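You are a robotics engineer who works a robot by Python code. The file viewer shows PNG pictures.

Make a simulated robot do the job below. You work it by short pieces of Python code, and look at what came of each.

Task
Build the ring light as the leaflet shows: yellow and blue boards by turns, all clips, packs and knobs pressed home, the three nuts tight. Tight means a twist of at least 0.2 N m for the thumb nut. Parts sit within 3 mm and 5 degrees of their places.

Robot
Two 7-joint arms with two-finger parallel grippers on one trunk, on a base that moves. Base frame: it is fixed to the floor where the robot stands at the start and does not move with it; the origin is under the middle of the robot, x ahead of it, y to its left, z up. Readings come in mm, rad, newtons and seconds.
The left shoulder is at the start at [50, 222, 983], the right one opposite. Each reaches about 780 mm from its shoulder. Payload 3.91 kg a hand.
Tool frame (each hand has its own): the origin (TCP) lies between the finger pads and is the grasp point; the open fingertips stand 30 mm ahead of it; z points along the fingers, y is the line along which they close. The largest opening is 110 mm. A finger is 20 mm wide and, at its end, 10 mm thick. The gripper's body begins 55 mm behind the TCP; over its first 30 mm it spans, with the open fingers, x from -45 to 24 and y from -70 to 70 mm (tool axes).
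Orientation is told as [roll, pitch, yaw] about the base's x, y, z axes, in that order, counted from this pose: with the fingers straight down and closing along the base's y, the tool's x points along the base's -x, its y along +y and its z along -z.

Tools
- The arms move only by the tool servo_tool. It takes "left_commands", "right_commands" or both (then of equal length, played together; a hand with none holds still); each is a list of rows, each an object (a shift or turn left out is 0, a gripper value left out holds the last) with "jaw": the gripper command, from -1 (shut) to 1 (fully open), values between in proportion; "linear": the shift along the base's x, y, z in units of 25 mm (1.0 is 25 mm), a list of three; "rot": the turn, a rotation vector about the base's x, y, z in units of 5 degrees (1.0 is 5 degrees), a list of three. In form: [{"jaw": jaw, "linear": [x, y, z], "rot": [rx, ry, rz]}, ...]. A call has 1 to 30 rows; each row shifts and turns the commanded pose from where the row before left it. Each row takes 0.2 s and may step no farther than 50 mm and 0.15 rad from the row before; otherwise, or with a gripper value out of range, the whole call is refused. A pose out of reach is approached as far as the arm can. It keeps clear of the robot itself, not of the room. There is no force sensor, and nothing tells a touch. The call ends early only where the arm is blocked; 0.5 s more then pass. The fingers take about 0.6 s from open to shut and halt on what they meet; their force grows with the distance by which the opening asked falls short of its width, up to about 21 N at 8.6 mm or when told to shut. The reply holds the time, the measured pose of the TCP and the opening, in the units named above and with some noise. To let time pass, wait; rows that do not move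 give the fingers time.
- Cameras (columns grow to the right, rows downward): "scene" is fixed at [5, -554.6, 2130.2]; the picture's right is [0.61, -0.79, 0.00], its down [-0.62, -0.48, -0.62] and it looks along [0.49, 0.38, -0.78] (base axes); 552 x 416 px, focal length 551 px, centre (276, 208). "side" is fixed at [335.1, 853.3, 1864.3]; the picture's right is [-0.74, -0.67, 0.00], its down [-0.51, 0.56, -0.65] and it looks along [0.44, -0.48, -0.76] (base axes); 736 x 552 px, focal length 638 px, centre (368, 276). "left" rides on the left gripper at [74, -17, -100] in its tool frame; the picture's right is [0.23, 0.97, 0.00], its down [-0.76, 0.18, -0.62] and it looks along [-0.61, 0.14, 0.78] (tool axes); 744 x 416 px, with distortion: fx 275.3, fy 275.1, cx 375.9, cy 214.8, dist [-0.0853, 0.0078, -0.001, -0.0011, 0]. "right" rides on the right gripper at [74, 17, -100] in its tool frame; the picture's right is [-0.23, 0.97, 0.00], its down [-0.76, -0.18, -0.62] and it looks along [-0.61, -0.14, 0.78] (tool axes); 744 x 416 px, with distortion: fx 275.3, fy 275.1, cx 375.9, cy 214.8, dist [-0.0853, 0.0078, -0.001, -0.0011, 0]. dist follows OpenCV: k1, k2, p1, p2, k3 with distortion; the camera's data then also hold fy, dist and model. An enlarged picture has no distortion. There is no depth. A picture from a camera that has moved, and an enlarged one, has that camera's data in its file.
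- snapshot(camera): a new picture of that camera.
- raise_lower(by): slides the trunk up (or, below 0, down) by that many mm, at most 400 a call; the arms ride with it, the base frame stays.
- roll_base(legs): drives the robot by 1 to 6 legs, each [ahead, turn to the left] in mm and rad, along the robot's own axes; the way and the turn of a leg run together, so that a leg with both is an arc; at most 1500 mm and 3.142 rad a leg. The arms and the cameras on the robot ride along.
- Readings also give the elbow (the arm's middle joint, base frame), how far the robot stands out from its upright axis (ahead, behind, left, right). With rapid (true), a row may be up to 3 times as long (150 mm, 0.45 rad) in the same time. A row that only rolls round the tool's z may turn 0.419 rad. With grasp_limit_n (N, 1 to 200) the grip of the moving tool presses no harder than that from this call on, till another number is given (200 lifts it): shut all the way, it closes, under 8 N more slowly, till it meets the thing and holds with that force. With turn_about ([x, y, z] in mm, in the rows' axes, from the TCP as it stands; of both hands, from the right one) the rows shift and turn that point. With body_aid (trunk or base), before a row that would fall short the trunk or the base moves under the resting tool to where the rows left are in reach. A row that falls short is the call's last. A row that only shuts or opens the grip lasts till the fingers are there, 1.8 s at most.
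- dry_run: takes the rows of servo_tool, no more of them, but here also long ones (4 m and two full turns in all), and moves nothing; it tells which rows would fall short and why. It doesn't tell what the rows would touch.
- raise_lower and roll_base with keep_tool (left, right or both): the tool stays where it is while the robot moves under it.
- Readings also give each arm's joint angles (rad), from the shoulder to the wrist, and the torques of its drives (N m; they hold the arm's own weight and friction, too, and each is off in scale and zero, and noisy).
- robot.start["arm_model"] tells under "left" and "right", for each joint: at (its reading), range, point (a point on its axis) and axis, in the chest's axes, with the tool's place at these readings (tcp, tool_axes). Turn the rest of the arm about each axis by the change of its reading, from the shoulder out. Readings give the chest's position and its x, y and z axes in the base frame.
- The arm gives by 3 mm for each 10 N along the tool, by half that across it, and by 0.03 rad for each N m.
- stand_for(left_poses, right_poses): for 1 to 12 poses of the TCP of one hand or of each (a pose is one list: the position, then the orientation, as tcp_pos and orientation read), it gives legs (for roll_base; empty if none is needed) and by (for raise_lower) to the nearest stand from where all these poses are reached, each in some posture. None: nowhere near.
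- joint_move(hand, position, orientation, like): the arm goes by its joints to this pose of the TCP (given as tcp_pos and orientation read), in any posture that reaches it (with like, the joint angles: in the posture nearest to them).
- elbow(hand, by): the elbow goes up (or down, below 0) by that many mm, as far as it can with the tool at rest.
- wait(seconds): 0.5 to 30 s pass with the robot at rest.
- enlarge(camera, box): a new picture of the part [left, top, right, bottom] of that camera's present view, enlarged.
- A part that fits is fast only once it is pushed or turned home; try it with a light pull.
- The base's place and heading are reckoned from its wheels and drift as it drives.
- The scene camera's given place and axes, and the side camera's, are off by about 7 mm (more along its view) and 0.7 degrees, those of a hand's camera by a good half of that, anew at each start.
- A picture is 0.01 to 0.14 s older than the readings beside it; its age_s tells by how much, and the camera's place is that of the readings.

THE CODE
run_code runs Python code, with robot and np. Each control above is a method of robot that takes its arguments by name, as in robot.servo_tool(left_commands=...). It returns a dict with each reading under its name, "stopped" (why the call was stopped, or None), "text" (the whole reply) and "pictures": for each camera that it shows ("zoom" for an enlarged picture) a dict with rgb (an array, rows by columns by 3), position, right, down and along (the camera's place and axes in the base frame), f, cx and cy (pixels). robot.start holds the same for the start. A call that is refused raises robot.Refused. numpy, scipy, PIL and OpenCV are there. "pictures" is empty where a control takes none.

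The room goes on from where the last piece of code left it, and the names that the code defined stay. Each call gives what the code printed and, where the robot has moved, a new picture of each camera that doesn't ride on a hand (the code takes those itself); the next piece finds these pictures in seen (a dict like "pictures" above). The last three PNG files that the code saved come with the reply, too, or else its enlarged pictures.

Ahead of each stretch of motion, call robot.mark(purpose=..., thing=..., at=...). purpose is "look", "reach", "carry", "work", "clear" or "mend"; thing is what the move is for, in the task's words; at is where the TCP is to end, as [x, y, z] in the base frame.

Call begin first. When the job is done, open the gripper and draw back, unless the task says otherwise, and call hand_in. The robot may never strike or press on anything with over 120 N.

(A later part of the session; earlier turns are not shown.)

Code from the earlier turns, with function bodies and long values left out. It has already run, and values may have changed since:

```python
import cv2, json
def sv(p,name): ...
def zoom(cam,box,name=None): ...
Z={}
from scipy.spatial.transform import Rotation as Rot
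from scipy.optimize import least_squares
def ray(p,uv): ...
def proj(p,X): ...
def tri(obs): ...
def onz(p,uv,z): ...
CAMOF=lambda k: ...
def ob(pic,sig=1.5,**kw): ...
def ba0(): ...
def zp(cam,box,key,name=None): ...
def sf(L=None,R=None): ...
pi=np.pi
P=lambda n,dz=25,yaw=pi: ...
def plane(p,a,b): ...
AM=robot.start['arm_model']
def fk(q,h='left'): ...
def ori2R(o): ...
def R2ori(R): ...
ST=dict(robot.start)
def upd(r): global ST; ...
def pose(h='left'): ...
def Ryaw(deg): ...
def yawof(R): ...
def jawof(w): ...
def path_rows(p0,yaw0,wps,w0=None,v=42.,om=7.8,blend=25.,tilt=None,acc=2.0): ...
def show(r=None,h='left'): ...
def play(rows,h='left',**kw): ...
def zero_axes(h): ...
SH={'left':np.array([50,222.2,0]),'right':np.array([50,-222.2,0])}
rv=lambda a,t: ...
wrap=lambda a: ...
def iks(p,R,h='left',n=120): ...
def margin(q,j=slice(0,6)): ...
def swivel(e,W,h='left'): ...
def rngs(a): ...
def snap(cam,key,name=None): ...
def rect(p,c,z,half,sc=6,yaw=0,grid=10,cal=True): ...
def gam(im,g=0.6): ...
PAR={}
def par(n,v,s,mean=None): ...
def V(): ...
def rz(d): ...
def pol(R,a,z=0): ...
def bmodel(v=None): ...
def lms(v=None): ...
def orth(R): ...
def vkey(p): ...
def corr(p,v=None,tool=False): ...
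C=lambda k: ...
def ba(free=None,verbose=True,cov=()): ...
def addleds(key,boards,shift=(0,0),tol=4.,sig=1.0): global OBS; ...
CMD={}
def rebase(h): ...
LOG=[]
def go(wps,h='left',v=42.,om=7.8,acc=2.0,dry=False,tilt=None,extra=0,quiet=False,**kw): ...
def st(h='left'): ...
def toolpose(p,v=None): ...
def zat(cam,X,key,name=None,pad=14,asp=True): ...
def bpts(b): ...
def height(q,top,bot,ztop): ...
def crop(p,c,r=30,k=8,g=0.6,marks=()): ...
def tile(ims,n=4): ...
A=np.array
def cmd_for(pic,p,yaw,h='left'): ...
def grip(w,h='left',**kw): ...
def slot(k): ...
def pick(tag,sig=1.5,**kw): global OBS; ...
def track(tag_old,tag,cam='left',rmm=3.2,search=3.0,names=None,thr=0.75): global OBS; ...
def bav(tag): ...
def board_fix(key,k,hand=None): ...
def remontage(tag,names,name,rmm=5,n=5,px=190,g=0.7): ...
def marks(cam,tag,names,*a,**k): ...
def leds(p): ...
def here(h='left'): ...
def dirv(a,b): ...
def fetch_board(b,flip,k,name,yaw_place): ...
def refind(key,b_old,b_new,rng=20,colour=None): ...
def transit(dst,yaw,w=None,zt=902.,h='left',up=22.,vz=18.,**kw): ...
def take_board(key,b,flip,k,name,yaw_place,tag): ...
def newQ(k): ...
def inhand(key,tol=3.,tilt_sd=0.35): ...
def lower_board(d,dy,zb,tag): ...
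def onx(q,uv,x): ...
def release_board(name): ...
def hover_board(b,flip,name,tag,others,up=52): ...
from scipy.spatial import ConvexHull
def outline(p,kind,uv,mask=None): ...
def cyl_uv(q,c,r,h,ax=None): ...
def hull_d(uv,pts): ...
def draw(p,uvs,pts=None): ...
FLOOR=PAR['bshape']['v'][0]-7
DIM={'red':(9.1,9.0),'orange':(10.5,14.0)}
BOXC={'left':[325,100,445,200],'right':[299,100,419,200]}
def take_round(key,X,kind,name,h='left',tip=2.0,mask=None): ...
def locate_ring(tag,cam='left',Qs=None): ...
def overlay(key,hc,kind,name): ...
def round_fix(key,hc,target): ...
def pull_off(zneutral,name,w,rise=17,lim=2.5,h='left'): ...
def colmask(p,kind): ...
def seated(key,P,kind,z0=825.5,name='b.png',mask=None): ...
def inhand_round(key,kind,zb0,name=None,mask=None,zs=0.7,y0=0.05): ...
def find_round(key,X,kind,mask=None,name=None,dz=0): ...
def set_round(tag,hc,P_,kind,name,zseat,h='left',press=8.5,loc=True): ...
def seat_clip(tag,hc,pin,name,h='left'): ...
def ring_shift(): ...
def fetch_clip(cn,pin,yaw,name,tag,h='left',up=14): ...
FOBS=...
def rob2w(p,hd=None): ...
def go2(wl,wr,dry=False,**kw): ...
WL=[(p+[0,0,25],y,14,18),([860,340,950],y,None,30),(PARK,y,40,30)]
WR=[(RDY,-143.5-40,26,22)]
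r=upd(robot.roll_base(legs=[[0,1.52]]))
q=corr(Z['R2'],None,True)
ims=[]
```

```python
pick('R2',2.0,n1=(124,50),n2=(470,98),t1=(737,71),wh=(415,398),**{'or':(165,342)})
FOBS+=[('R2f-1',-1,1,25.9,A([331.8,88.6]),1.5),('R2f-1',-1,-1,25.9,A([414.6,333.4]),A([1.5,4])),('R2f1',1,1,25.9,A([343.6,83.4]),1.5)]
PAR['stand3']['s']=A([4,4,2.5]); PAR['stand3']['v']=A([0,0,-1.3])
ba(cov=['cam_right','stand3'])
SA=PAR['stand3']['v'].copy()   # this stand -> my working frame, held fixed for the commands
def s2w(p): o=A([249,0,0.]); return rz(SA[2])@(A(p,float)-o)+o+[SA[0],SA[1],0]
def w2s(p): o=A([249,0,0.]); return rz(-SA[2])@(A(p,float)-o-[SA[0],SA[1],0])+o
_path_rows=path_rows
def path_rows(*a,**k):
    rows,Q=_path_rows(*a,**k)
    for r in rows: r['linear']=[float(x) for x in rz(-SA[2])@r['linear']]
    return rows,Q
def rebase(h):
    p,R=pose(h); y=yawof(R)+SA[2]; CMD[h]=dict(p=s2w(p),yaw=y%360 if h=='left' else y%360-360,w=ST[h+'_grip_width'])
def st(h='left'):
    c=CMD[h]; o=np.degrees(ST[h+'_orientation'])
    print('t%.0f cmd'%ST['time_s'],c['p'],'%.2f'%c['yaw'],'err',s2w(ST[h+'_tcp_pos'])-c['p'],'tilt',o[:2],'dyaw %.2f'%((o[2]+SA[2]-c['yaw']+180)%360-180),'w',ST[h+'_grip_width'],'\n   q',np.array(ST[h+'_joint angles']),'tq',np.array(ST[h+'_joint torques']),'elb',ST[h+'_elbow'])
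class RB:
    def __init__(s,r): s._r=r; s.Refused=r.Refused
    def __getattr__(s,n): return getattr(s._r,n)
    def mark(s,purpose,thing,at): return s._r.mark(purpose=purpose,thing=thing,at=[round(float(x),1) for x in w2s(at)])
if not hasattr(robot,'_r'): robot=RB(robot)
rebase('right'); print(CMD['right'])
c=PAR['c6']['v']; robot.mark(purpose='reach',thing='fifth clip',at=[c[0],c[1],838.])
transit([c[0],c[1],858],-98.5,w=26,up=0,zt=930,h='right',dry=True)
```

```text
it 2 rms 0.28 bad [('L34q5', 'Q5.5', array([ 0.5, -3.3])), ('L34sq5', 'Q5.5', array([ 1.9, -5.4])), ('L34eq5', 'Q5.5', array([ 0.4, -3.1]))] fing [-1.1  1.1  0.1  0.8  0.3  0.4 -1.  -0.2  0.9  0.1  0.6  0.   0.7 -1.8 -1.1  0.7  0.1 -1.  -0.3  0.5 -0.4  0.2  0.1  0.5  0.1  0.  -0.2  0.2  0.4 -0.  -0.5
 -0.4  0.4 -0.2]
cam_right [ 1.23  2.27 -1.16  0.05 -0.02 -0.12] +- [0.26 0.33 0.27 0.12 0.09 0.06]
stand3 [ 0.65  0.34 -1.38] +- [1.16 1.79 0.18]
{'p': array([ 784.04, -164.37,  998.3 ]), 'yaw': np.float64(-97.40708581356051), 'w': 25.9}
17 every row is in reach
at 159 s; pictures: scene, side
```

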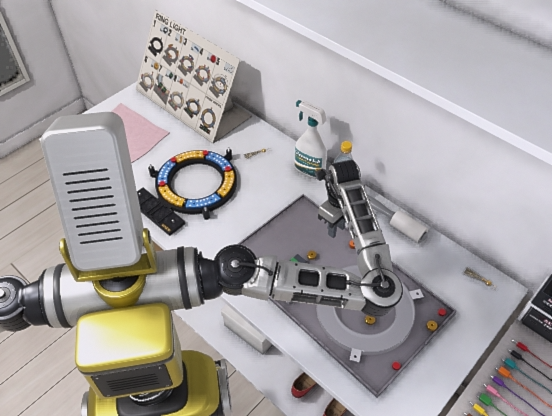

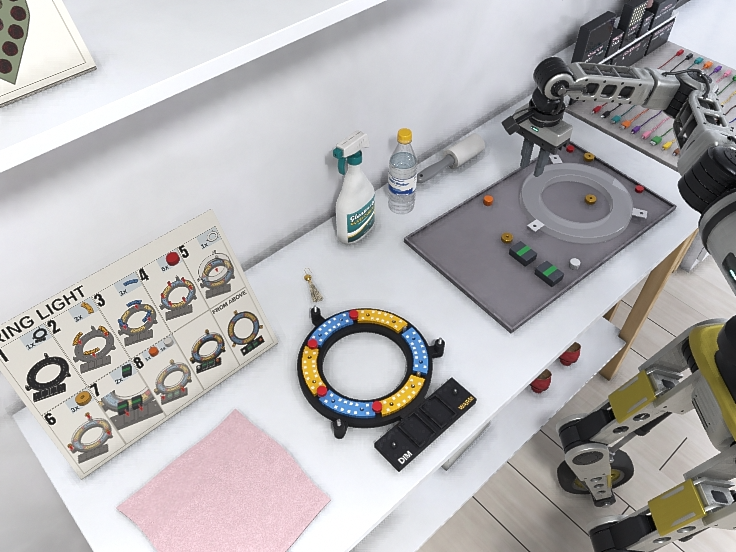

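```python
go([([c[0]+15,c[1]+30,905],-98.5,26),([c[0],c[1],882],-98.5,26,22),([c[0],c[1],857],-98.5,26,12)],h='right',acc=1.8)
snap('right','R3','a.png'); zp('right',BOXC['right'],'R3h'); find_round('R3h',c,'red',name='b.png')
```

```text
t162 cmd [ 628.55 -458.33  857.  ] -98.50 err [-0.12  0.21  0.9 ] tilt [0. 0.] dyaw 0.18 w 25.9 
   q [ 0.95  2.43 -2.14  1.76 -1.02  0.59 -1.74] tq [-5.76  6.38  2.93 -1.21  0.02  0.05  0.08] elb [479.3, -385.7, 1280.9]
found [ 627.81 -458.7    10.03] med 3.76 minus tool [-0.71 -0.54] tool z 858.467089437342
at 162 s; pictures: scene, side, a.png, b.png
```

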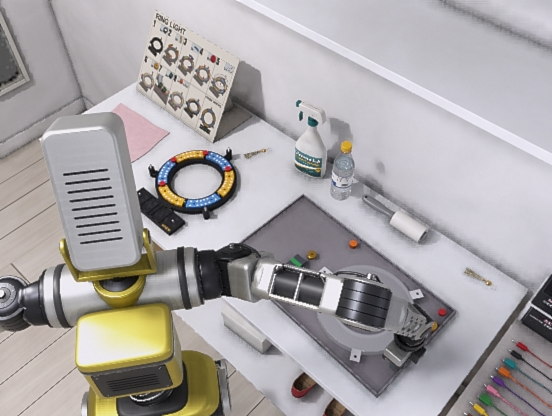

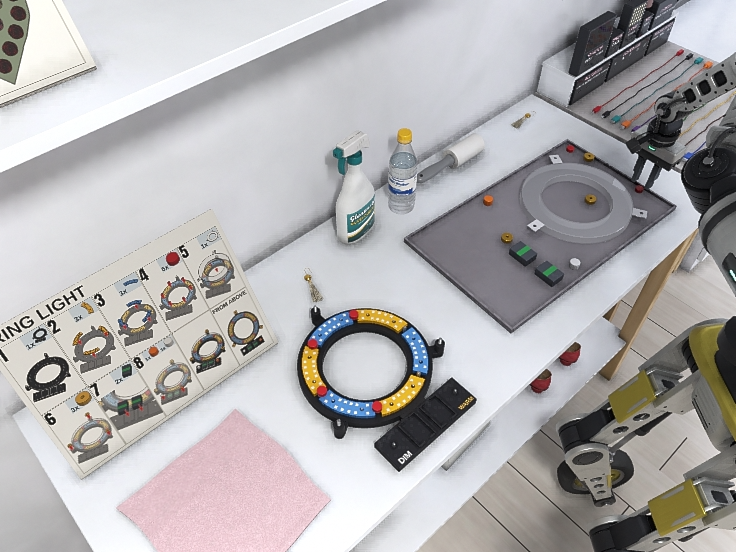

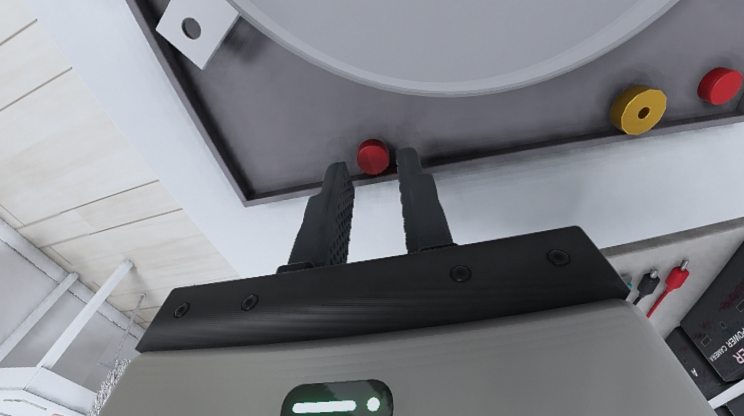

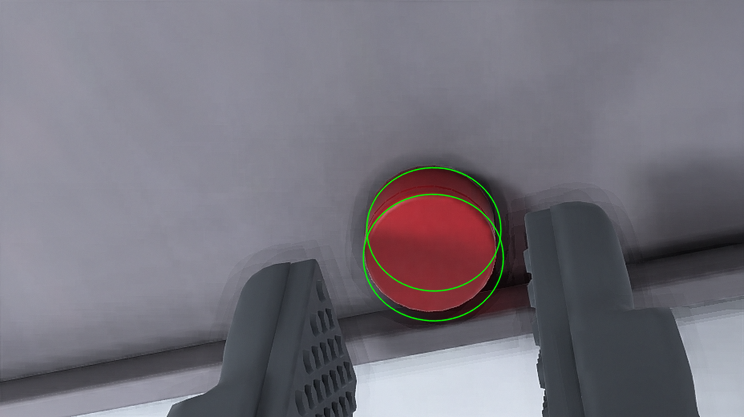

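```python
from scipy.ndimage import map_coordinates
def feat(p,kind):
    im=cv2.GaussianBlur(p['rgb'].astype(np.float32),(0,0),1.0); r,g,b=im.transpose(2,0,1)
    if kind=='red': return r-g
    if kind in('orange','brass'): return r-b
    return g
def edge_pts(F,uv,rng,thr=3):
    H=ConvexHull(uv); v=uv[H.vertices]; v=np.vstack([v,v[:1]]); s=np.r_[0,np.cumsum(np.linalg.norm(np.diff(v,axis=0),axis=1))]; t=np.linspace(0,s[-1],140,endpoint=False)
    P=np.c_[np.interp(t,s,v[:,0]),np.interp(t,s,v[:,1])]; T=np.roll(P,-1,0)-np.roll(P,1,0); N=np.c_[T[:,1],-T[:,0]]; N/=np.linalg.norm(N,axis=1)[:,None]
    if ((P-P.mean(0))*N).sum()<0: N=-N
    d=np.arange(-rng,rng+.01,.5); S=P[:,None]+N[:,None]*d[None,:,None]; I=map_coordinates(F,[S[...,1]-.5,S[...,0]-.5],order=1,mode='nearest')
    G=-(I[:,4:]-I[:,:-4])/2; j=G.argmax(1); g=G.max(1); k=(g>thr)&(j>0)&(j<G.shape[1]-1)
    return (P+N*d[2:-2][j][:,None])[k]
def efit(p,kind,model,x0,prior=None,rngs=(16,8,4,3),thr=2):
    F=feat(p,kind); x=A(x0,float)
    for rg in rngs:
        pts=edge_pts(F,model(x),rg,thr); w=np.sqrt(6/len(pts))/0.5
        for it in range(3):
            e=hull_d(model(x),pts)-.5; k=1/np.sqrt(1+(e/max(1.,rg/4))**2)
            x=least_squares(lambda x:np.r_[(hull_d(model(x),pts)-.5)*k*k*w,prior(x) if prior else []],x).x
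    e=hull_d(model(x),pts)-.5
    return x,np.median(abs(e)),len(pts)
def find_round(key,X,kind,mask=None,name=None):
    p=Z[key]; q=corr(p); r,h=DIM[kind]; m=lambda x:cyl_uv(q,A([x[0],x[1],FLOOR+h]),x[2],h)
    x,e,n=efit(p,kind,m,[X[0],X[1],r],lambda x:[(x[2]-r)/.15],rngs=(26,14,6,3))
    t,R=toolpose(p); print('found',x,'med %.2f n %d'%(e,n),'minus tool',x[:2]-t[:2],'tool z',t[2])
    if name: sv(draw(p,[m(x)]),name)
    return A([x[0],x[1],0])
Y0={'left':0.05,'right':0.0}
def inhand_round(key,kind,zb0,name=None,mask=None,zs=0.7,x0=0):
    p=Z[key]; q=corr(p,None,True); r,h=DIM[kind]; m=lambda x:cyl_uv(q,x[:3],x[3],h,A([0,0,-1.]))
    x,e,n=efit(p,kind,m,[x0,0,zb0,r],lambda x:[(x[2]-zb0)/zs,(x[1]-Y0[p['cam']])/.15,(x[3]-r)/.1],rngs=(26,14,6,3))
    print('in hand',x,'med %.2f n %d'%(e,n))
    if name: sv(draw(p,[m(x)]),name)
    return x[:3]
def seated(key,P,kind,z0=825.5,name='b.png',mask=None):
    p=Z[key]; q=corr(p); r,h=DIM[kind]; m=lambda x:cyl_uv(q,A([P[0],P[1],x[0]+h]),r,h)
    x,e,n=efit(p,kind,m,[z0]); print('seated bottom z',x,'med %.2f'%e)
    if name: sv(draw(p,[m(x)]),name)
    return x[0]
DIM['red']=(9.15,9.0); FLOOR=PAR['bshape']['v'][0]-7; print(FLOOR)
for k,cn in(('L26a','c4'),('L33h','c3'),('L34h','c1'),('L35h','c2')): find_round(k,PAR[cn]['v'],'red')
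for k,z in(('L27a',33.5),('L33g',34.6),('L34g',33),('L35g',33),('L35a',33)): inhand_round(k,'red',z)
find_round('R3h',c,'red',name='b.png')
marks('right','R3',['n3','c5','t3'],rmm=14,n=3,px=260,g=.9);
```

```text
806.680718712275
found [842.55 -94.8    9.26] med 0.02 n 140 minus tool [0.62 1.28] tool z 855.1891673454413
found [ 835.81 -134.68    9.27] med 0.03 n 140 minus tool [0.93 1.56] tool z 855.7412856683308
found [ 883.91 -100.42    9.26] med 0.47 n 139 minus tool [1.11 0.21] tool z 856.5052064449138
found [ 878.37 -142.83    9.22] med 0.49 n 140 minus tool [ 1.8 -0.8] tool z 856.3483334631981
in hand [-0.2  -0.02 33.33  9.25] med 0.48 n 95
in hand [-1.63  0.01 34.25  9.27] med 0.31 n 99
in hand [-1.76  0.05 32.5   9.27] med 0.39 n 98
in hand [-1.68  0.04 32.59  9.25] med 0.45 n 99
in hand [-1.59 -0.02 32.56  9.3 ] med 0.39 n 83
found [ 627.72 -457.64    9.32] med 0.05 n 136 minus tool [-0.8   0.52] tool z 858.467089437342
R3 ['n3', 'c5', 't3']
at 162 s; pictures: b.png, a.png
```

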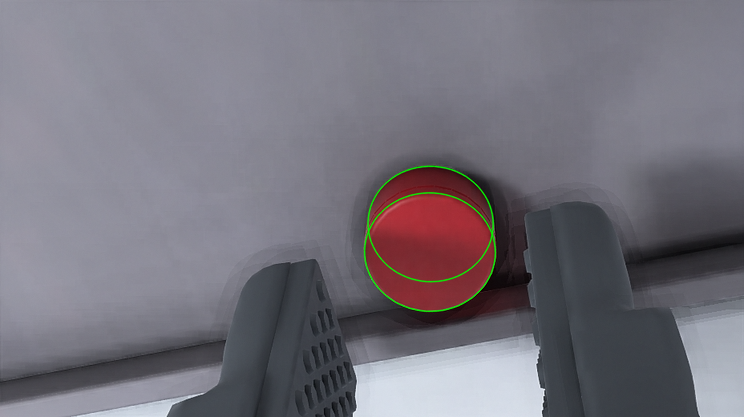

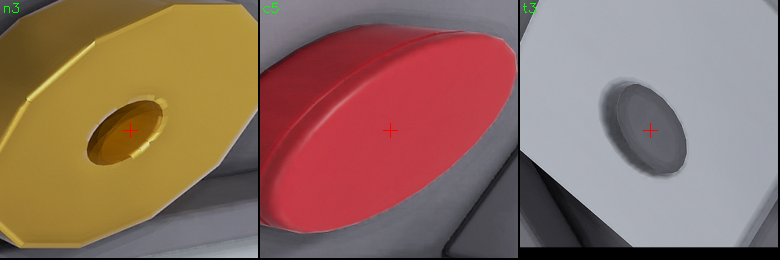

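```python
DIM['red']=(9.25,9.0)
pick('R3',3,n3=(125,132),t3=(644,130))
def shoulder(h):
    hd=np.degrees(ST['robot x, y, heading'][2]); return s2w(rz(hd)@SH[h]+A(ST['chest position']))
def transit(dst,yaw,w=None,zt=902.,h='left',up=22.,vz=18.,rmin=320,via=None,**kw):
    p,y=here(h); dst=np.array(dst,float); zt=max(zt,dst[2]); w0=CMD[h]['w'] if w is not None else None
    S=shoulder(h)[:2]; ts=np.linspace(0,1,41); pts=p[:2]+ts[:,None]*(dst[:2]-p[:2]); rr=np.linalg.norm(pts-S,axis=1); lim=min(rmin,rr[0],rr[-1])
    if rr.min()<lim-1:
        i=rr.argmin(); out=(pts[i]-S)/rr[i]
        for bow in range(10,400,10):
            pp=pts+np.sin(pi*ts)[:,None]*bow*out
            if np.linalg.norm(pp-S,axis=1).min()>=lim-1: break
        pts=pp
    s=np.r_[0,np.cumsum(np.linalg.norm(np.diff(pts,axis=0),axis=1))]; n=s[-1]; k=min(40,n/4); at=lambda d:[np.interp(d,s,pts[:,0]),np.interp(d,s,pts[:,1]),zt]; wps=[]
    if up>0: wps.append(([p[0],p[1],min(zt,p[2]+up)],y,w0,vz))
    wps.append((at(k),y+(yaw-y)*k/n,w0,30))
    for f in np.linspace(0,1,9)[1:]: wps.append((at(k+f*(n-2*k)),y+(yaw-y)*(k/n+f*(1-1.5*k/n)),None if w is None else w0+f*(w-w0)))
    wps.append(([dst[0],dst[1],dst[2]+0.6*(zt-dst[2])],yaw,w,22))
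    if zt>dst[2]+1: wps.append((dst,yaw,w,12))
    return go(wps,h=h,acc=1.6,**kw)
take_round('R3h',c,'red','fifth clip',h='right',tip=2.3)
zp('right',BOXC['right'],'R4g'); hc=inhand_round('R4g','red',32.8,'a.png')
P_=lms()['P3']; robot.mark(purpose='carry',thing='fifth clip',at=[P_[0],P_[1],857.])
transit([P_[0],P_[1],873],-98.5,up=35,h='right',zt=908)
locate_ring('R5','right'); zp('right',BOXC['right'],'R5a'); overlay('R5a',hc,'red','b.png'); sv(Z['R5'],'c.png'); round_fix('R5a',hc,P_)
```

```text
found [ 627.72 -457.64    9.33] med 0.04 n 136 minus tool [-0.8   0.52] tool z 858.467089437342
t164 cmd [ 627.75 -457.81  837.94] -98.50 err [-0.21  0.11 -0.04] tilt [-0.11 -0.06] dyaw 0.12 w 25.9 
   q [ 0.98  2.38 -2.2   1.73 -1.03  0.55 -1.72] tq [-5.72  5.97  2.74 -1.18  0.07  0.01  0.04] elb [487.8, -387.7, 1266.9]
t164 cmd [ 627.75 -457.81  837.94] -98.50 err [-0.22  0.01 -0.04] tilt [-0.11 -0.06] dyaw 0.12 w 18.1 
   q [ 0.98  2.38 -2.2   1.73 -1.03  0.55 -1.72] tq [-5.42  5.9   2.77 -1.16  0.11  0.12  0.03] elb [487.8, -387.7, 1266.9]
in hand [-0.03 -0.02 32.56  9.3 ] med 0.14 n 106
t170 cmd [696.05 313.53 873.  ] -98.50 err [-0.56 -1.33  1.7 ] tilt [ 0.   -0.06] dyaw 0.12 w 18.1 
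   q [ 1.09  0.29 -1.07  1.2  -2.13  1.7   0.13] tq [14.98 -0.99  4.6   3.19  0.08 -0.01  0.01] elb [672.6, 34.4, 1038.5]
R5q0 4 found 3 matched; mean offset [ 2.34 -0.08]
R5q3 11 found 10 matched; mean offset [1.54 0.23]
R5q4 10 found 9 matched; mean offset [ 1.92 -0.29]
R5q5 14 found 12 matched; mean offset [ 2.27 -0.2 ]
view corr [-1.94 -0.45 -0.61] [ 0.06 -0.06  0.01]
bottom at [694.11 312.38 841.09] needs [1.93 1.15] tilt [-0.1   0.05]
at 170 s; pictures: scene, side, a.png, b.png, c.png
```

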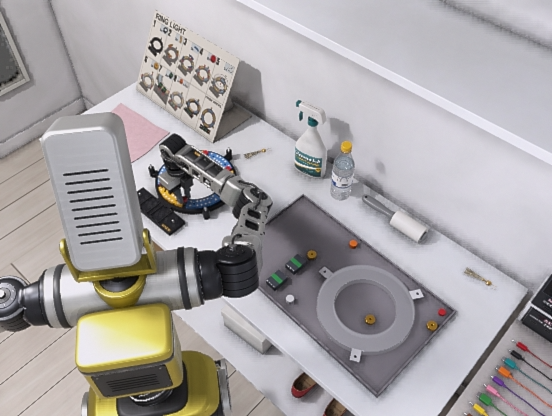

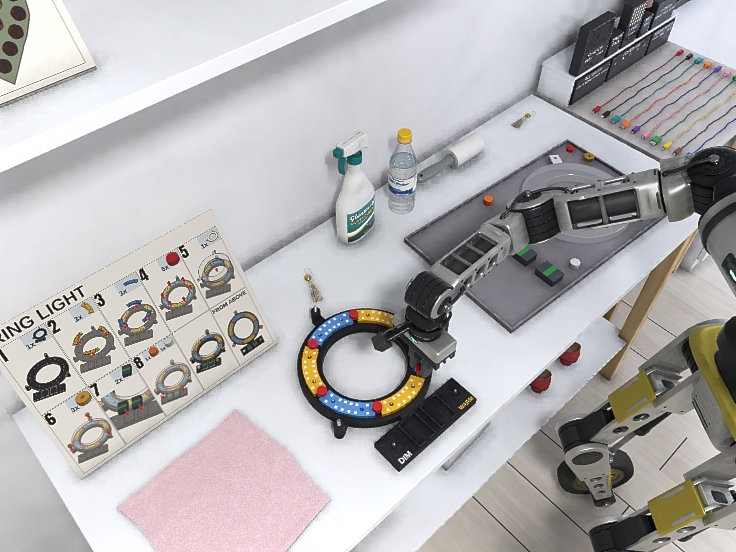

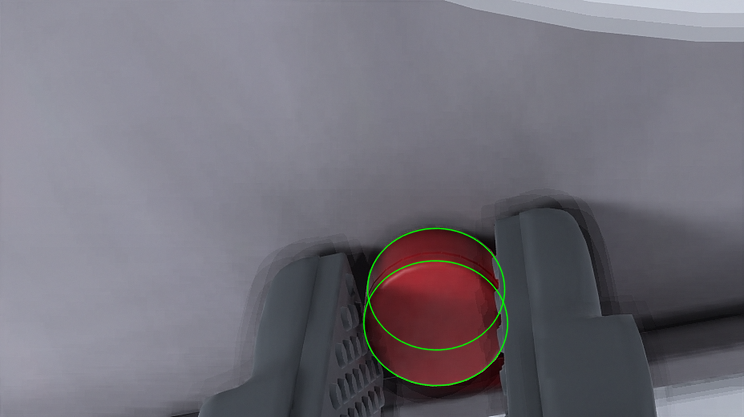

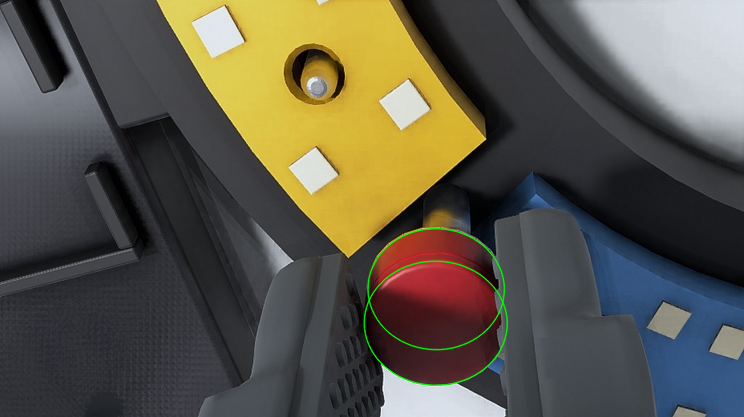

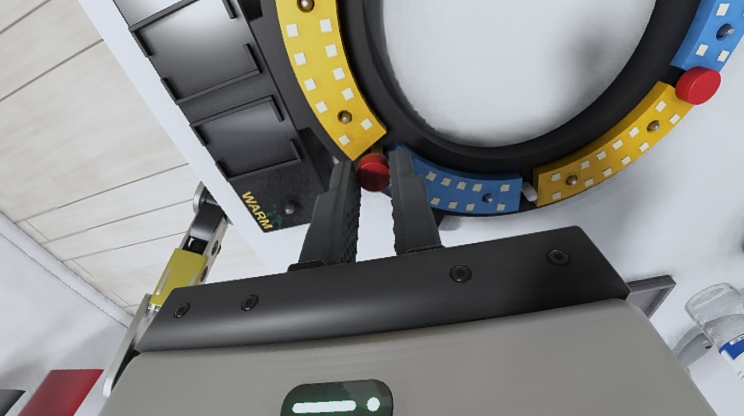

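```python
zp('right',[115,0,330,120],'R5bay1'); zp('right',[165,80,345,240],'R5bay2')
ba(cov=['cam_right','stand3',vkey(Z['R5'])])
hc=inhand_round('R5a','red',32.6)
seat_clip('R5',hc,'P3','fifth clip',h='right')
```

```text
it 2 rms 0.28 bad [('L34q5', 'Q5.5', array([ 0.5, -3.3])), ('L34sq5', 'Q5.5', array([ 1.9, -5.4])), ('L34eq5', 'Q5.5', array([ 0.4, -3.1]))] fing [-1.1  1.1  0.   0.7  0.3  0.4 -1.  -0.3  1.   0.1  0.7  0.   0.6 -1.8 -1.1  0.6 -0.  -1.  -0.3  0.5 -0.4  0.5  0.1  0.7  0.1 -0.3 -0.1  0.2  0.4  0.1 -0.5
 -0.3  0.4 -0.3]
cam_right [ 1.19  2.34 -1.12  0.08 -0.02 -0.09] +- [0.23 0.27 0.27 0.09 0.08 0.06]
stand3 [-0.1  -0.63 -1.27] +- [0.6  0.89 0.08]
view_right_713.8_394.4_974.3 [-0.49 -0.21 -0.62  0.02 -0.04 -0.06] +- [0.69 0.59 0.32 0.09 0.08 0.07]
in hand [ 0.14  0.02 32.43  9.31] med 0.45 n 98
bottom at [694.18 312.56 841.27] needs [1.89 0.98] tilt [-0.12  0.02]
t172 cmd [697.94 314.51 857.33] -98.50 err [-0.89  0.55  1.97] tilt [-0.17 -0.4 ] dyaw 0.12 w 18.1 
   q [ 1.08  0.28 -1.08  1.15 -2.14  1.67  0.11] tq [14.63 -0.25  4.55  3.58 -0.33 -0.79  0.08] elb [668.4, 39.3, 1032.4]
R5sq3 11 found 10 matched; mean offset [-0.7   0.55]
R5sq4 8 found 7 matched; mean offset [-0.3   0.24]
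R5sq5 14 found 12 matched; mean offset [0.05 0.37]
view corr [ 0.57 -0.68 -0.53] [ 0.   -0.01 -0.09]
bottom at [696.53 314.34 826.55] needs [-0.46 -0.8 ] tilt [-0.2  -0.42]
t173 cmd [697.94 314.51 848.83] -98.50 err [0.2  0.02 9.17] tilt [-0.06 -0.29] dyaw 0.18 w 18.3 
   q [ 1.08  0.28 -1.08  1.14 -2.14  1.66  0.11] tq [10.56 -1.19  2.52  1.56 -0.53 -1.69  0.02] elb [668.4, 39.3, 1032.4]
t175 cmd [697.94 314.51 873.33] -98.50 err [-0.17  1.13  0.07] tilt [-0.06 -0.29] dyaw 0.18 w 18.9 
   q [ 1.1   0.28 -1.07  1.17 -2.12  1.69  0.12] tq [15.11  0.    4.67  3.67  0.07  0.15  0.05] elb [671.9, 38.0, 1040.1]
R5eq0 5 found 4 matched; mean offset [1.7  0.12]
R5eq3 11 found 10 matched; mean offset [0.12 0.29]
R5eq4 8 found 7 matched; mean offset [ 0.65 -0.38]
R5eq5 14 found 12 matched; mean offset [ 1.38 -0.32]
view corr [-0.28 -0.6  -0.98] [ 0.04  0.03 -0.06]
seated bottom z [826.1] med 0.31
at 175 s; pictures: scene, side, a.png, b.png
```

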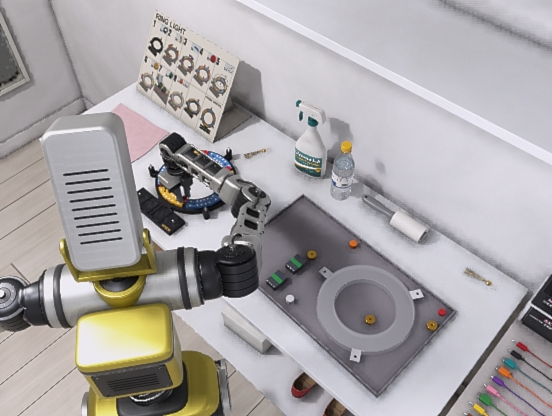

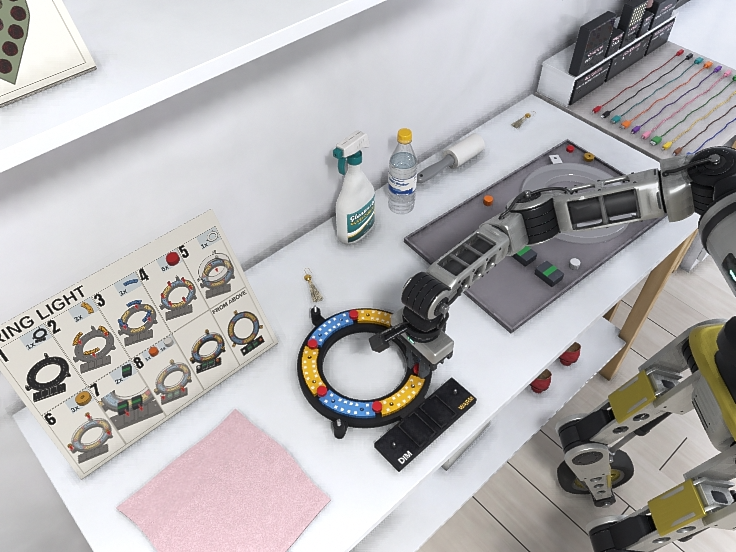

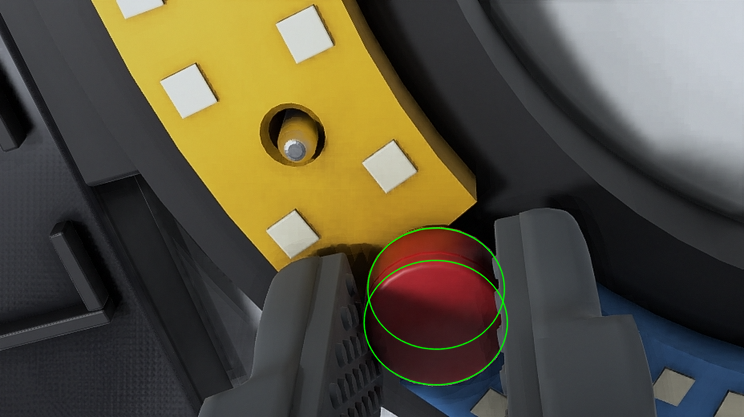

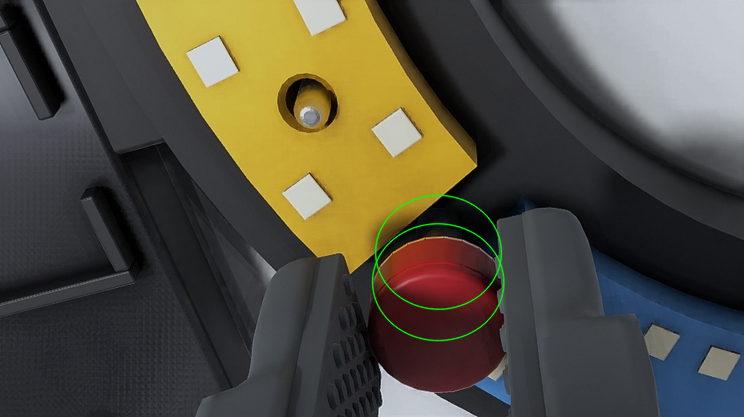

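```python
def jac(q,h,tip=33):
    m=AM[h]; T=np.eye(4); ax=[];pt=[]
    for i in range(7):
        a=A(m['axis'][i]);a=a/np.linalg.norm(a);p=A(m['point'][i]); ax.append(T[:3,:3]@a); pt.append(T[:3,:3]@p+T[:3,3])
        R=Rot.from_rotvec(a*(q[i]-m['at'][i])).as_matrix(); M=np.eye(4);M[:3,:3]=R;M[:3,3]=p-R@p;T=T@M
    X=T[:3,:3]@(A(m['tcp'])+tip*A(m['tool_axes'][2]))+T[:3,3]
    return A([np.cross(a,(X-p)/1000) for a,p in zip(ax,pt)])
TSIG=A([.5,.45,.3,.4,.07,.08,.05])
def force(s1,s0,h):
    """force of the hand on the thing, working frame"""
    J=jac(s1[h+'_joint angles'],h); dt=A(s1[h+'_joint torques'])-A(s0[h+'_joint torques'])
    F=np.linalg.lstsq(J/TSIG[:,None],dt/TSIG,rcond=None)[0]
    return rz(np.degrees(s1['robot x, y, heading'][2]))@F
free=None
for h,p,y,s in LOG:
    if p[1]>200 and p[2]>869: free=s
    elif p[1]>200 and s['time_s']>100: print(h,p,'F',force(s,free,h))
hc2=inhand_round('R5ea','red',31,'a.png',zs=1.0); round_fix('R5ea',hc2,lms()['P3'])
```

```text
left [708.05 420.82 858.47] F [ 0.43  0.13 -4.61]
left [708.05 420.82 852.47] F [  0.38  -0.63 -12.75]
left [708.05 420.82 848.47] F [  0.97  -0.88 -18.76]
left [881.83 296.26 860.65] F [ 0.63  0.04 -2.66]
left [881.83 296.26 852.15] F [  1.31  -2.05 -15.71]
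left [806.98 462.9  858.34] F [ 0.52 -0.03 -1.54]
left [806.98 462.9  849.84] F [  2.29  -1.17 -16.49]
left [892.19 398.91 858.36] F [ 0.49 -0.63 -2.16]
left [892.19 398.91 849.86] F [  4.58  -0.71 -16.68]
right [697.94 314.51 857.33] F [ 1.92  3.36 -2.75]
right [697.94 314.51 848.83] F [  2.78   7.39 -14.21]
in hand [-1.03  0.14 32.14  9.23] med 0.45 n 106
bottom at [696.62 314.53 841.23] needs [-0.55 -0.99] tilt [-0.12 -0.24]
at 175 s; pictures: a.png
```

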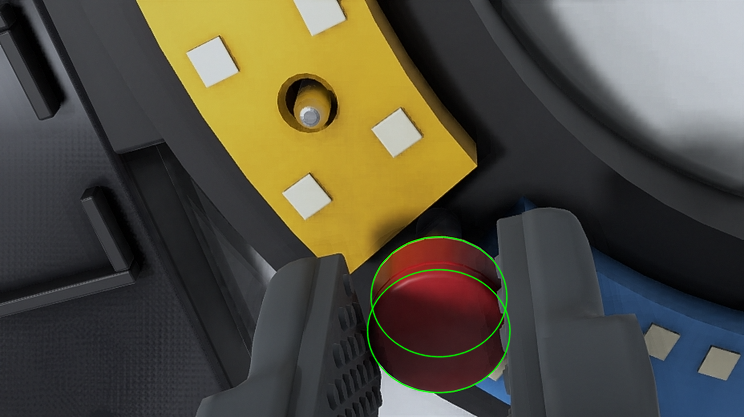

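```python
FREE=dict(ST); P_=lms()['P3']
robot.mark(purpose='mend',thing='fifth clip',at=[P_[0],P_[1],857.])
grip(0,'right',grasp_limit_n=200)
zp('right',BOXC['right'],'R6a'); locate_ring('R6','right'); hc=inhand_round('R6a','red',32.1); d,zb=round_fix('R6a',hc,P_)
c=CMD['right']; p=c['p']+[d[0]-.3,d[1]-.7,0]; zs=p[2]+825.6-zb
go([(p+[0,0,-3],c['yaw'],None,2.5),([p[0],p[1],zs-1],c['yaw'],None,4)],acc=1.0,h='right')
F=force(ST,FREE,'right'); print('F',F)
locate_ring('R7','right'); zp('right',BOXC['right'],'R7a'); overlay('R7a',hc,'red','a.png'); round_fix('R7a',hc,P_)
```

```text
t176 cmd [697.94 314.51 873.33] -98.50 err [-0.18  1.03  0.07] tilt [-0.06 -0.29] dyaw 0.18 w 18.4 
   q [ 1.1   0.28 -1.07  1.17 -2.12  1.69  0.12] tq [15.31 -0.28  4.69  3.39  0.09  0.09  0.02] elb [671.9, 38.0, 1040.1]
R6q0 5 found 4 matched; mean offset [1.67 0.11]
R6q3 11 found 10 matched; mean offset [0.12 0.27]
R6q4 8 found 7 matched; mean offset [ 0.63 -0.31]
R6q5 14 found 12 matched; mean offset [ 1.36 -0.36]
view corr [-0.2  -0.57 -0.9 ] [ 0.04  0.05 -0.06]
in hand [-1.21  0.1  32.46  9.24] med 0.44 n 101
bottom at [696.55 314.27 841.01] needs [-0.48 -0.73] tilt [-0.15 -0.25]
t177 cmd [697.16 313.07 856.91] -98.50 err [0.18 1.48 3.79] tilt [0.06 0.17] dyaw 0.23 w 18.4 
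   q [ 1.08  0.29 -1.08  1.16 -2.13  1.66  0.12] tq [12.54 -0.09  3.27  2.41  0.1   0.51 -0.03] elb [673.2, 37.4, 1035.4]
F [-0.25 -1.49 -4.76]
R7q3 11 found 10 matched; mean offset [-0.74 -0.86]
R7q4 8 found 7 matched; mean offset [-0.5  -0.97]
R7q5 14 found 12 matched; mean offset [-0.27 -0.93]
view corr [ 0.68  0.7  -0.25] [ 0.03  0.   -0.07]
bottom at [696.33 313.4  827.89] needs [-0.26  0.14] tilt [-0.07  0.09]
at 177 s; pictures: scene, side, a.png
```

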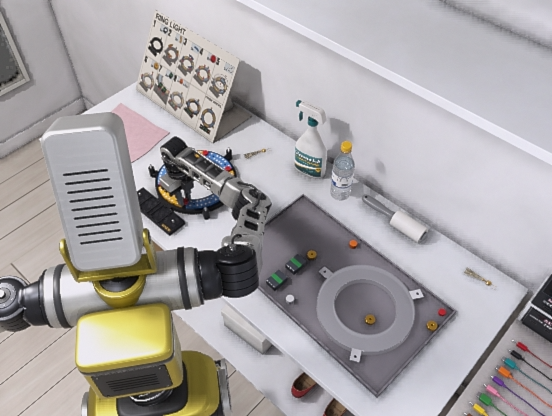

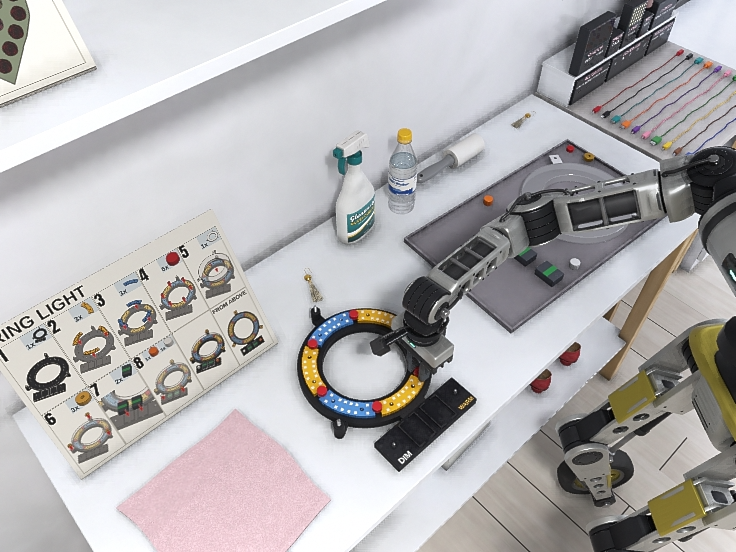

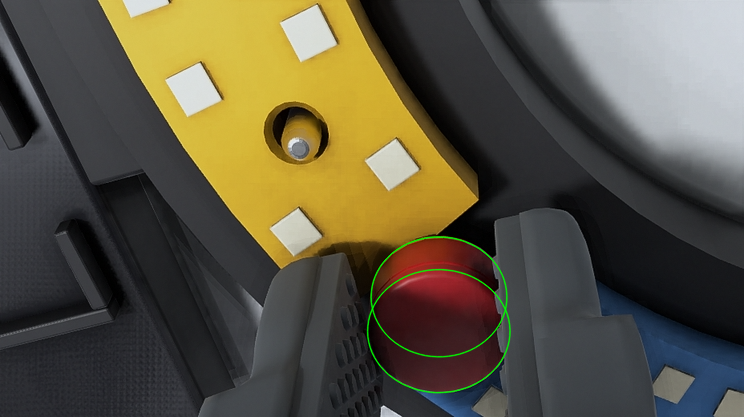

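```python
p,y=here('right'); robot.mark(purpose='work',thing='fifth clip',at=[p[0],p[1],zs])
go([([p[0]-.1,p[1]-.5,zs-11],y,None,2.5)],acc=.6,extra=1,h='right')
print('F',force(ST,FREE,'right'))
locate_ring('R8','right'); zp('right',BOXC['right'],'R8a'); overlay('R8a',hc,'red','a.png'); round_fix('R8a',hc,P_); seated('R8a',P_,'red')
```

```text
t178 cmd [697.06 312.57 846.91] -98.50 err [ 1.21  3.05 10.29] tilt [0.  0.4] dyaw 0.29 w 18.7 
   q [ 1.07  0.28 -1.09  1.16 -2.14  1.65  0.11] tq [6.32 0.39 0.53 0.89 0.13 0.37 0.02] elb [671.8, 36.3, 1035.7]
F [ -0.42  -0.8  -17.3 ]
R8q0 0 found 0 matched; mean offset None
R8q3 10 found 9 matched; mean offset [ 0.2  -0.67]
R8q4 8 found 7 matched; mean offset [ 1.41 -2.51]
R8q5 14 found 11 matched; mean offset [ 3.14 -2.54]
view corr [-0.63  0.05 -2.29] [ 0.09  0.07 -0.1 ]
bottom at [696.23 313.96 824.44] needs [-0.16 -0.42] tilt [0.03 0.38]
seated bottom z [826.09] med 0.48
at 178 s; pictures: scene, side, a.png, b.png
```

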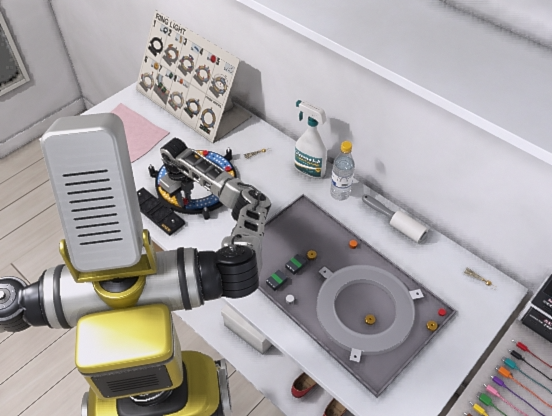

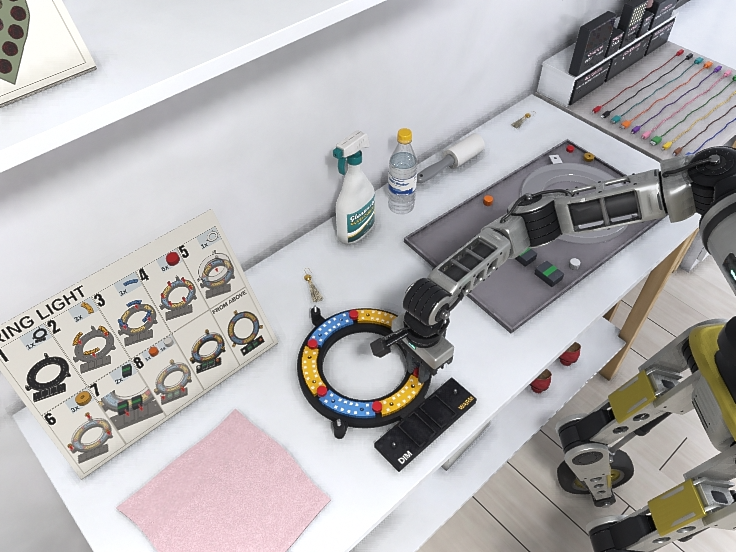

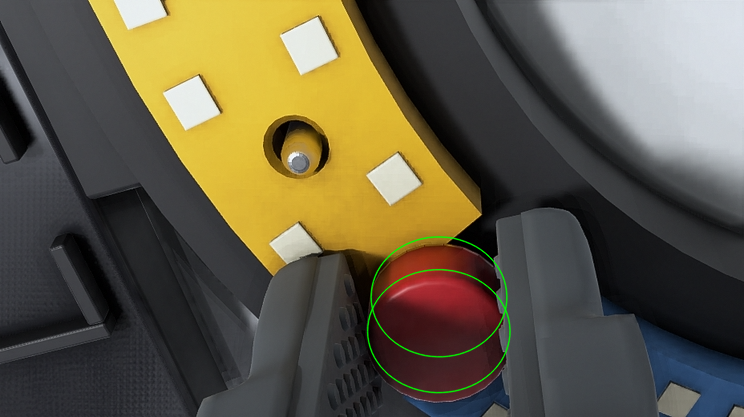

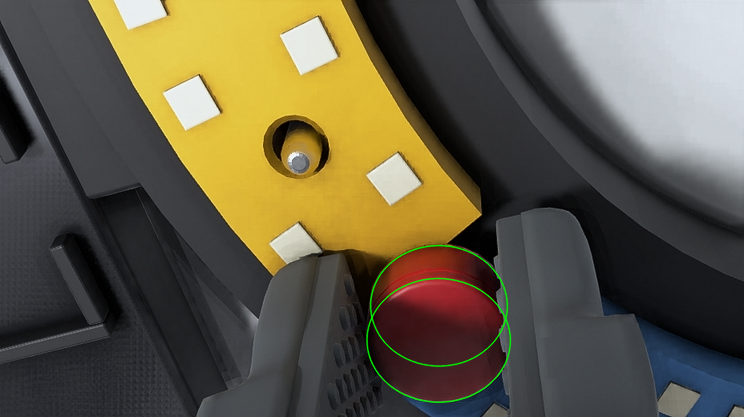

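```python
pull_off(856.0,'fifth clip',14,rise=16,h='right')
locate_ring('R9','right'); zp('right',BOXC['right'],'R9a'); seated('R9a',P_,'red')
```

```text
t180 cmd [697.06 312.57 872.  ] -98.50 err [0.75 0.66 2.5 ] tilt [-0.17  0.11] dyaw -0.17 w 18.6 
   q [ 1.1   0.29 -1.08  1.19 -2.12  1.69  0.14] tq [15.32 -0.71  4.77  3.12  0.11  0.18  0.05] elb [677.6, 38.4, 1040.1]
R9q0 5 found 4 matched; mean offset [ 1.88 -1.46]
R9q3 11 found 10 matched; mean offset [ 0.2  -1.53]
R9q4 8 found 7 matched; mean offset [ 0.82 -2.35]
R9q5 14 found 12 matched; mean offset [ 1.67 -2.15]
view corr [-0.36  0.87 -0.98] [ 0.16  0.02 -0.12]
seated bottom z [825.52] med 0.17
at 181 s; pictures: scene, side, b.png
```

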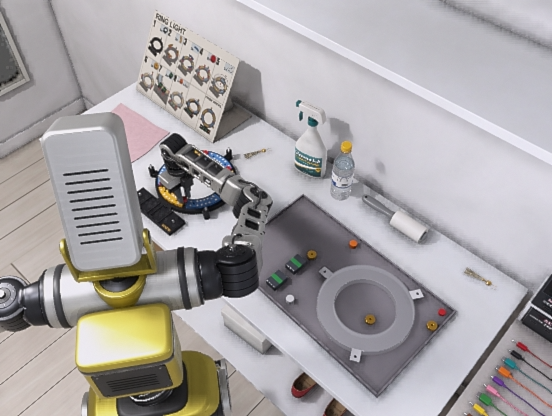

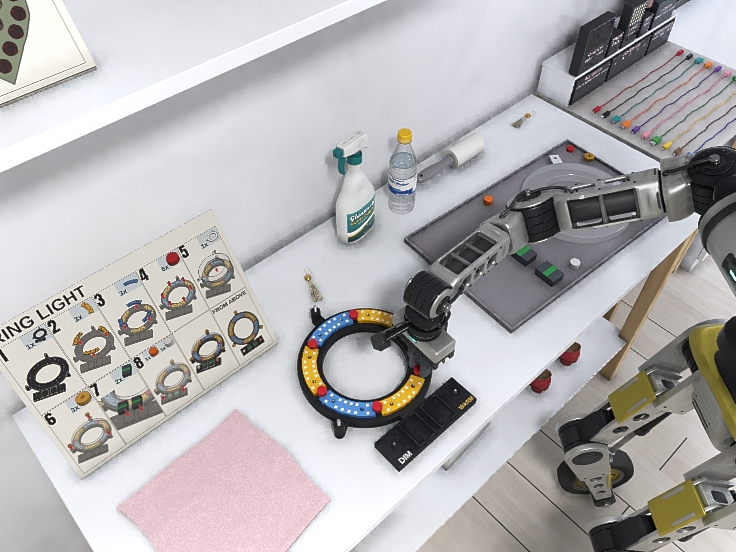

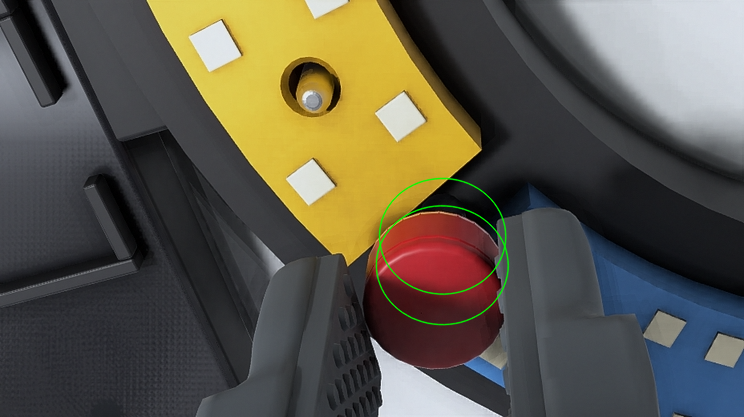

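```python
hc3=inhand_round('R9a','red',37,'a.png',zs=3.0,x0=0); round_fix('R9a',hc3,P_)
L=lms(); z=zat('right',[L['P5']+[0,0,3],L['P5']+[0,0,-12]],'R9c',pad=30); sv(z,'b.png')
z=zp('side',[285,300,445,420],'side_r2'); sv(z,'c.png')
for k,pn in(('L32a','P2'),('L33ea','P5'),('L34ea','P1'),('L35ea','P0'),('R9c','P5')): seated(k,L[pn],'red',name=None)
print([PAR[f'Q{k}']['v'][3].round(1) for k in range(6)])
```

```text
in hand [ 0.94  0.05 35.33  9.32] med 0.48 n 116
bottom at [695.5  314.68 838.44] needs [ 0.57 -1.14] tilt [-0.23  0.09]
seated bottom z [825.86] med 0.01
seated bottom z [825.85] med 0.50
seated bottom z [825.83] med 0.50
seated bottom z [826.05] med 0.49
seated bottom z [825.97] med 0.49
[np.float64(825.6), np.float64(825.5), np.float64(825.5), np.float64(825.6), np.float64(825.6), np.float64(825.6)]
at 181 s; pictures: a.png, b.png, c.png
```

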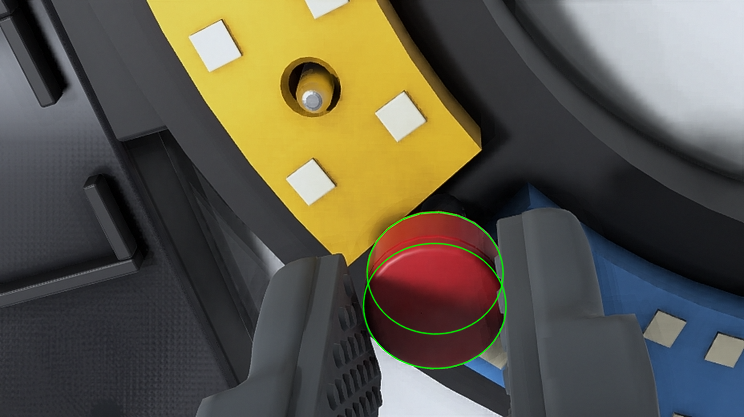

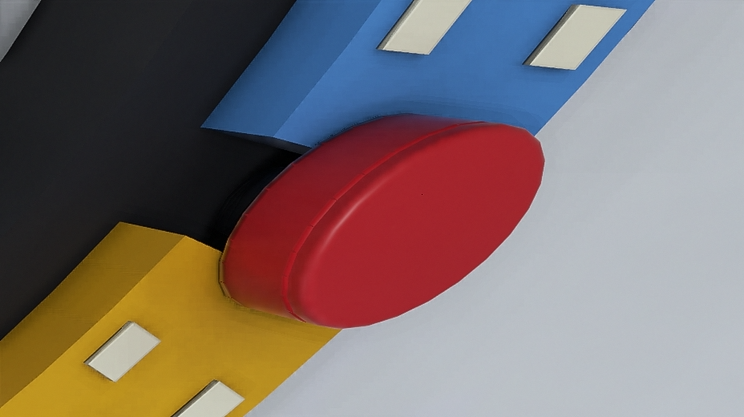

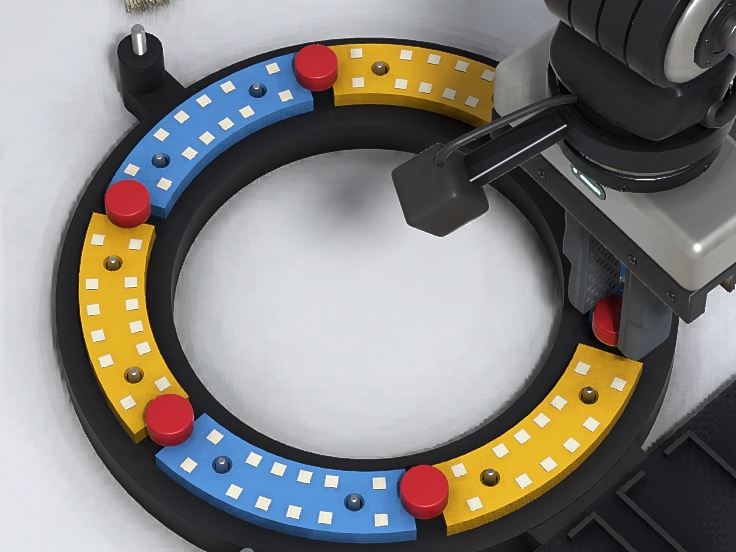

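```python
FREE=dict(ST); robot.mark(purpose='mend',thing='fifth clip',at=[P_[0],P_[1],860.])
grip(0,'right',grasp_limit_n=200)
zp('right',BOXC['right'],'R10a'); locate_ring('R10','right'); hc=inhand_round('R10a','red',35.3,zs=1.5); d,zb=round_fix('R10a',hc,P_)
c=CMD['right']; p=c['p']+[d[0]-.2,d[1]-.4,0]; zs=p[2]+825.8-zb
def state(tag,h,P_,hc):
    import io,contextlib
    with contextlib.redirect_stdout(io.StringIO()): locate_ring(tag,h); zp(h,BOXC[h],tag+'a')
    t,R=toolpose(Z[tag]); print(tag,'cmd',CMD[h]['p'],'tool',t,'F',force(ST,FREE,h),'w',ST[h+'_grip_width'])
    return t
go([(p+[0,0,-3],c['yaw'],None,2.5),([p[0],p[1],zs],c['yaw'],None,4)],acc=1.0,h='right',quiet=True); state('R11','right',P_,hc); inhand_round('R11a','red',hc[2],zs=1.5,x0=hc[0])
robot.mark(purpose='work',thing='fifth clip',at=[p[0],p[1],zs])
go([([p[0]-.1,p[1]-.4,zs-9.5],c['yaw'],None,2.5)],acc=.6,extra=2,h='right',quiet=True); state('R12','right',P_,hc); inhand_round('R12a','red',hc[2]-1,'a.png',zs=1.5,x0=hc[0]); seated('R12a',P_,'red')
```

```text
t181 cmd [697.06 312.57 872.  ] -98.50 err [-0.68 -0.5  -0.  ] tilt [-0.17  0.06] dyaw -0.17 w 18.2 
   q [ 1.09  0.3  -1.08  1.19 -2.12  1.69  0.14] tq [14.97  0.1   4.77  3.3   0.11  0.09  0.01] elb [675.8, 36.8, 1039.4]
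R10q0 3 found 3 matched; mean offset [ 2.03 -1.24]
R10q3 11 found 10 matched; mean offset [ 0.58 -1.16]
R10q4 10 found 9 matched; mean offset [ 1.   -1.72]
R10q5 14 found 12 matched; mean offset [ 1.74 -1.68]
view corr [-0.56  0.75 -0.78] [ 0.08  0.07 -0.09]
in hand [ 0.94  0.09 35.3   9.32] med 0.39 n 103
bottom at [694.63 314.15 837.45] needs [ 1.44 -0.61] tilt [-0.27  0.11]
R11 cmd [698.3  311.56 860.35] tool [696.61 312.51 861.91] F [ 1.18  1.11 -3.02] w 18.2
in hand [ 0.94  0.08 35.26  9.32] med 0.45 n 102
R12 cmd [698.2  311.16 850.85] tool [695.87 312.66 860.34] F [  1.95   2.69 -16.55] w 18.2
in hand [ 0.92  0.04 34.41  9.28] med 0.49 n 96
seated bottom z [825.86] med 0.49
at 184 s; pictures: scene, side, a.png, b.png
```

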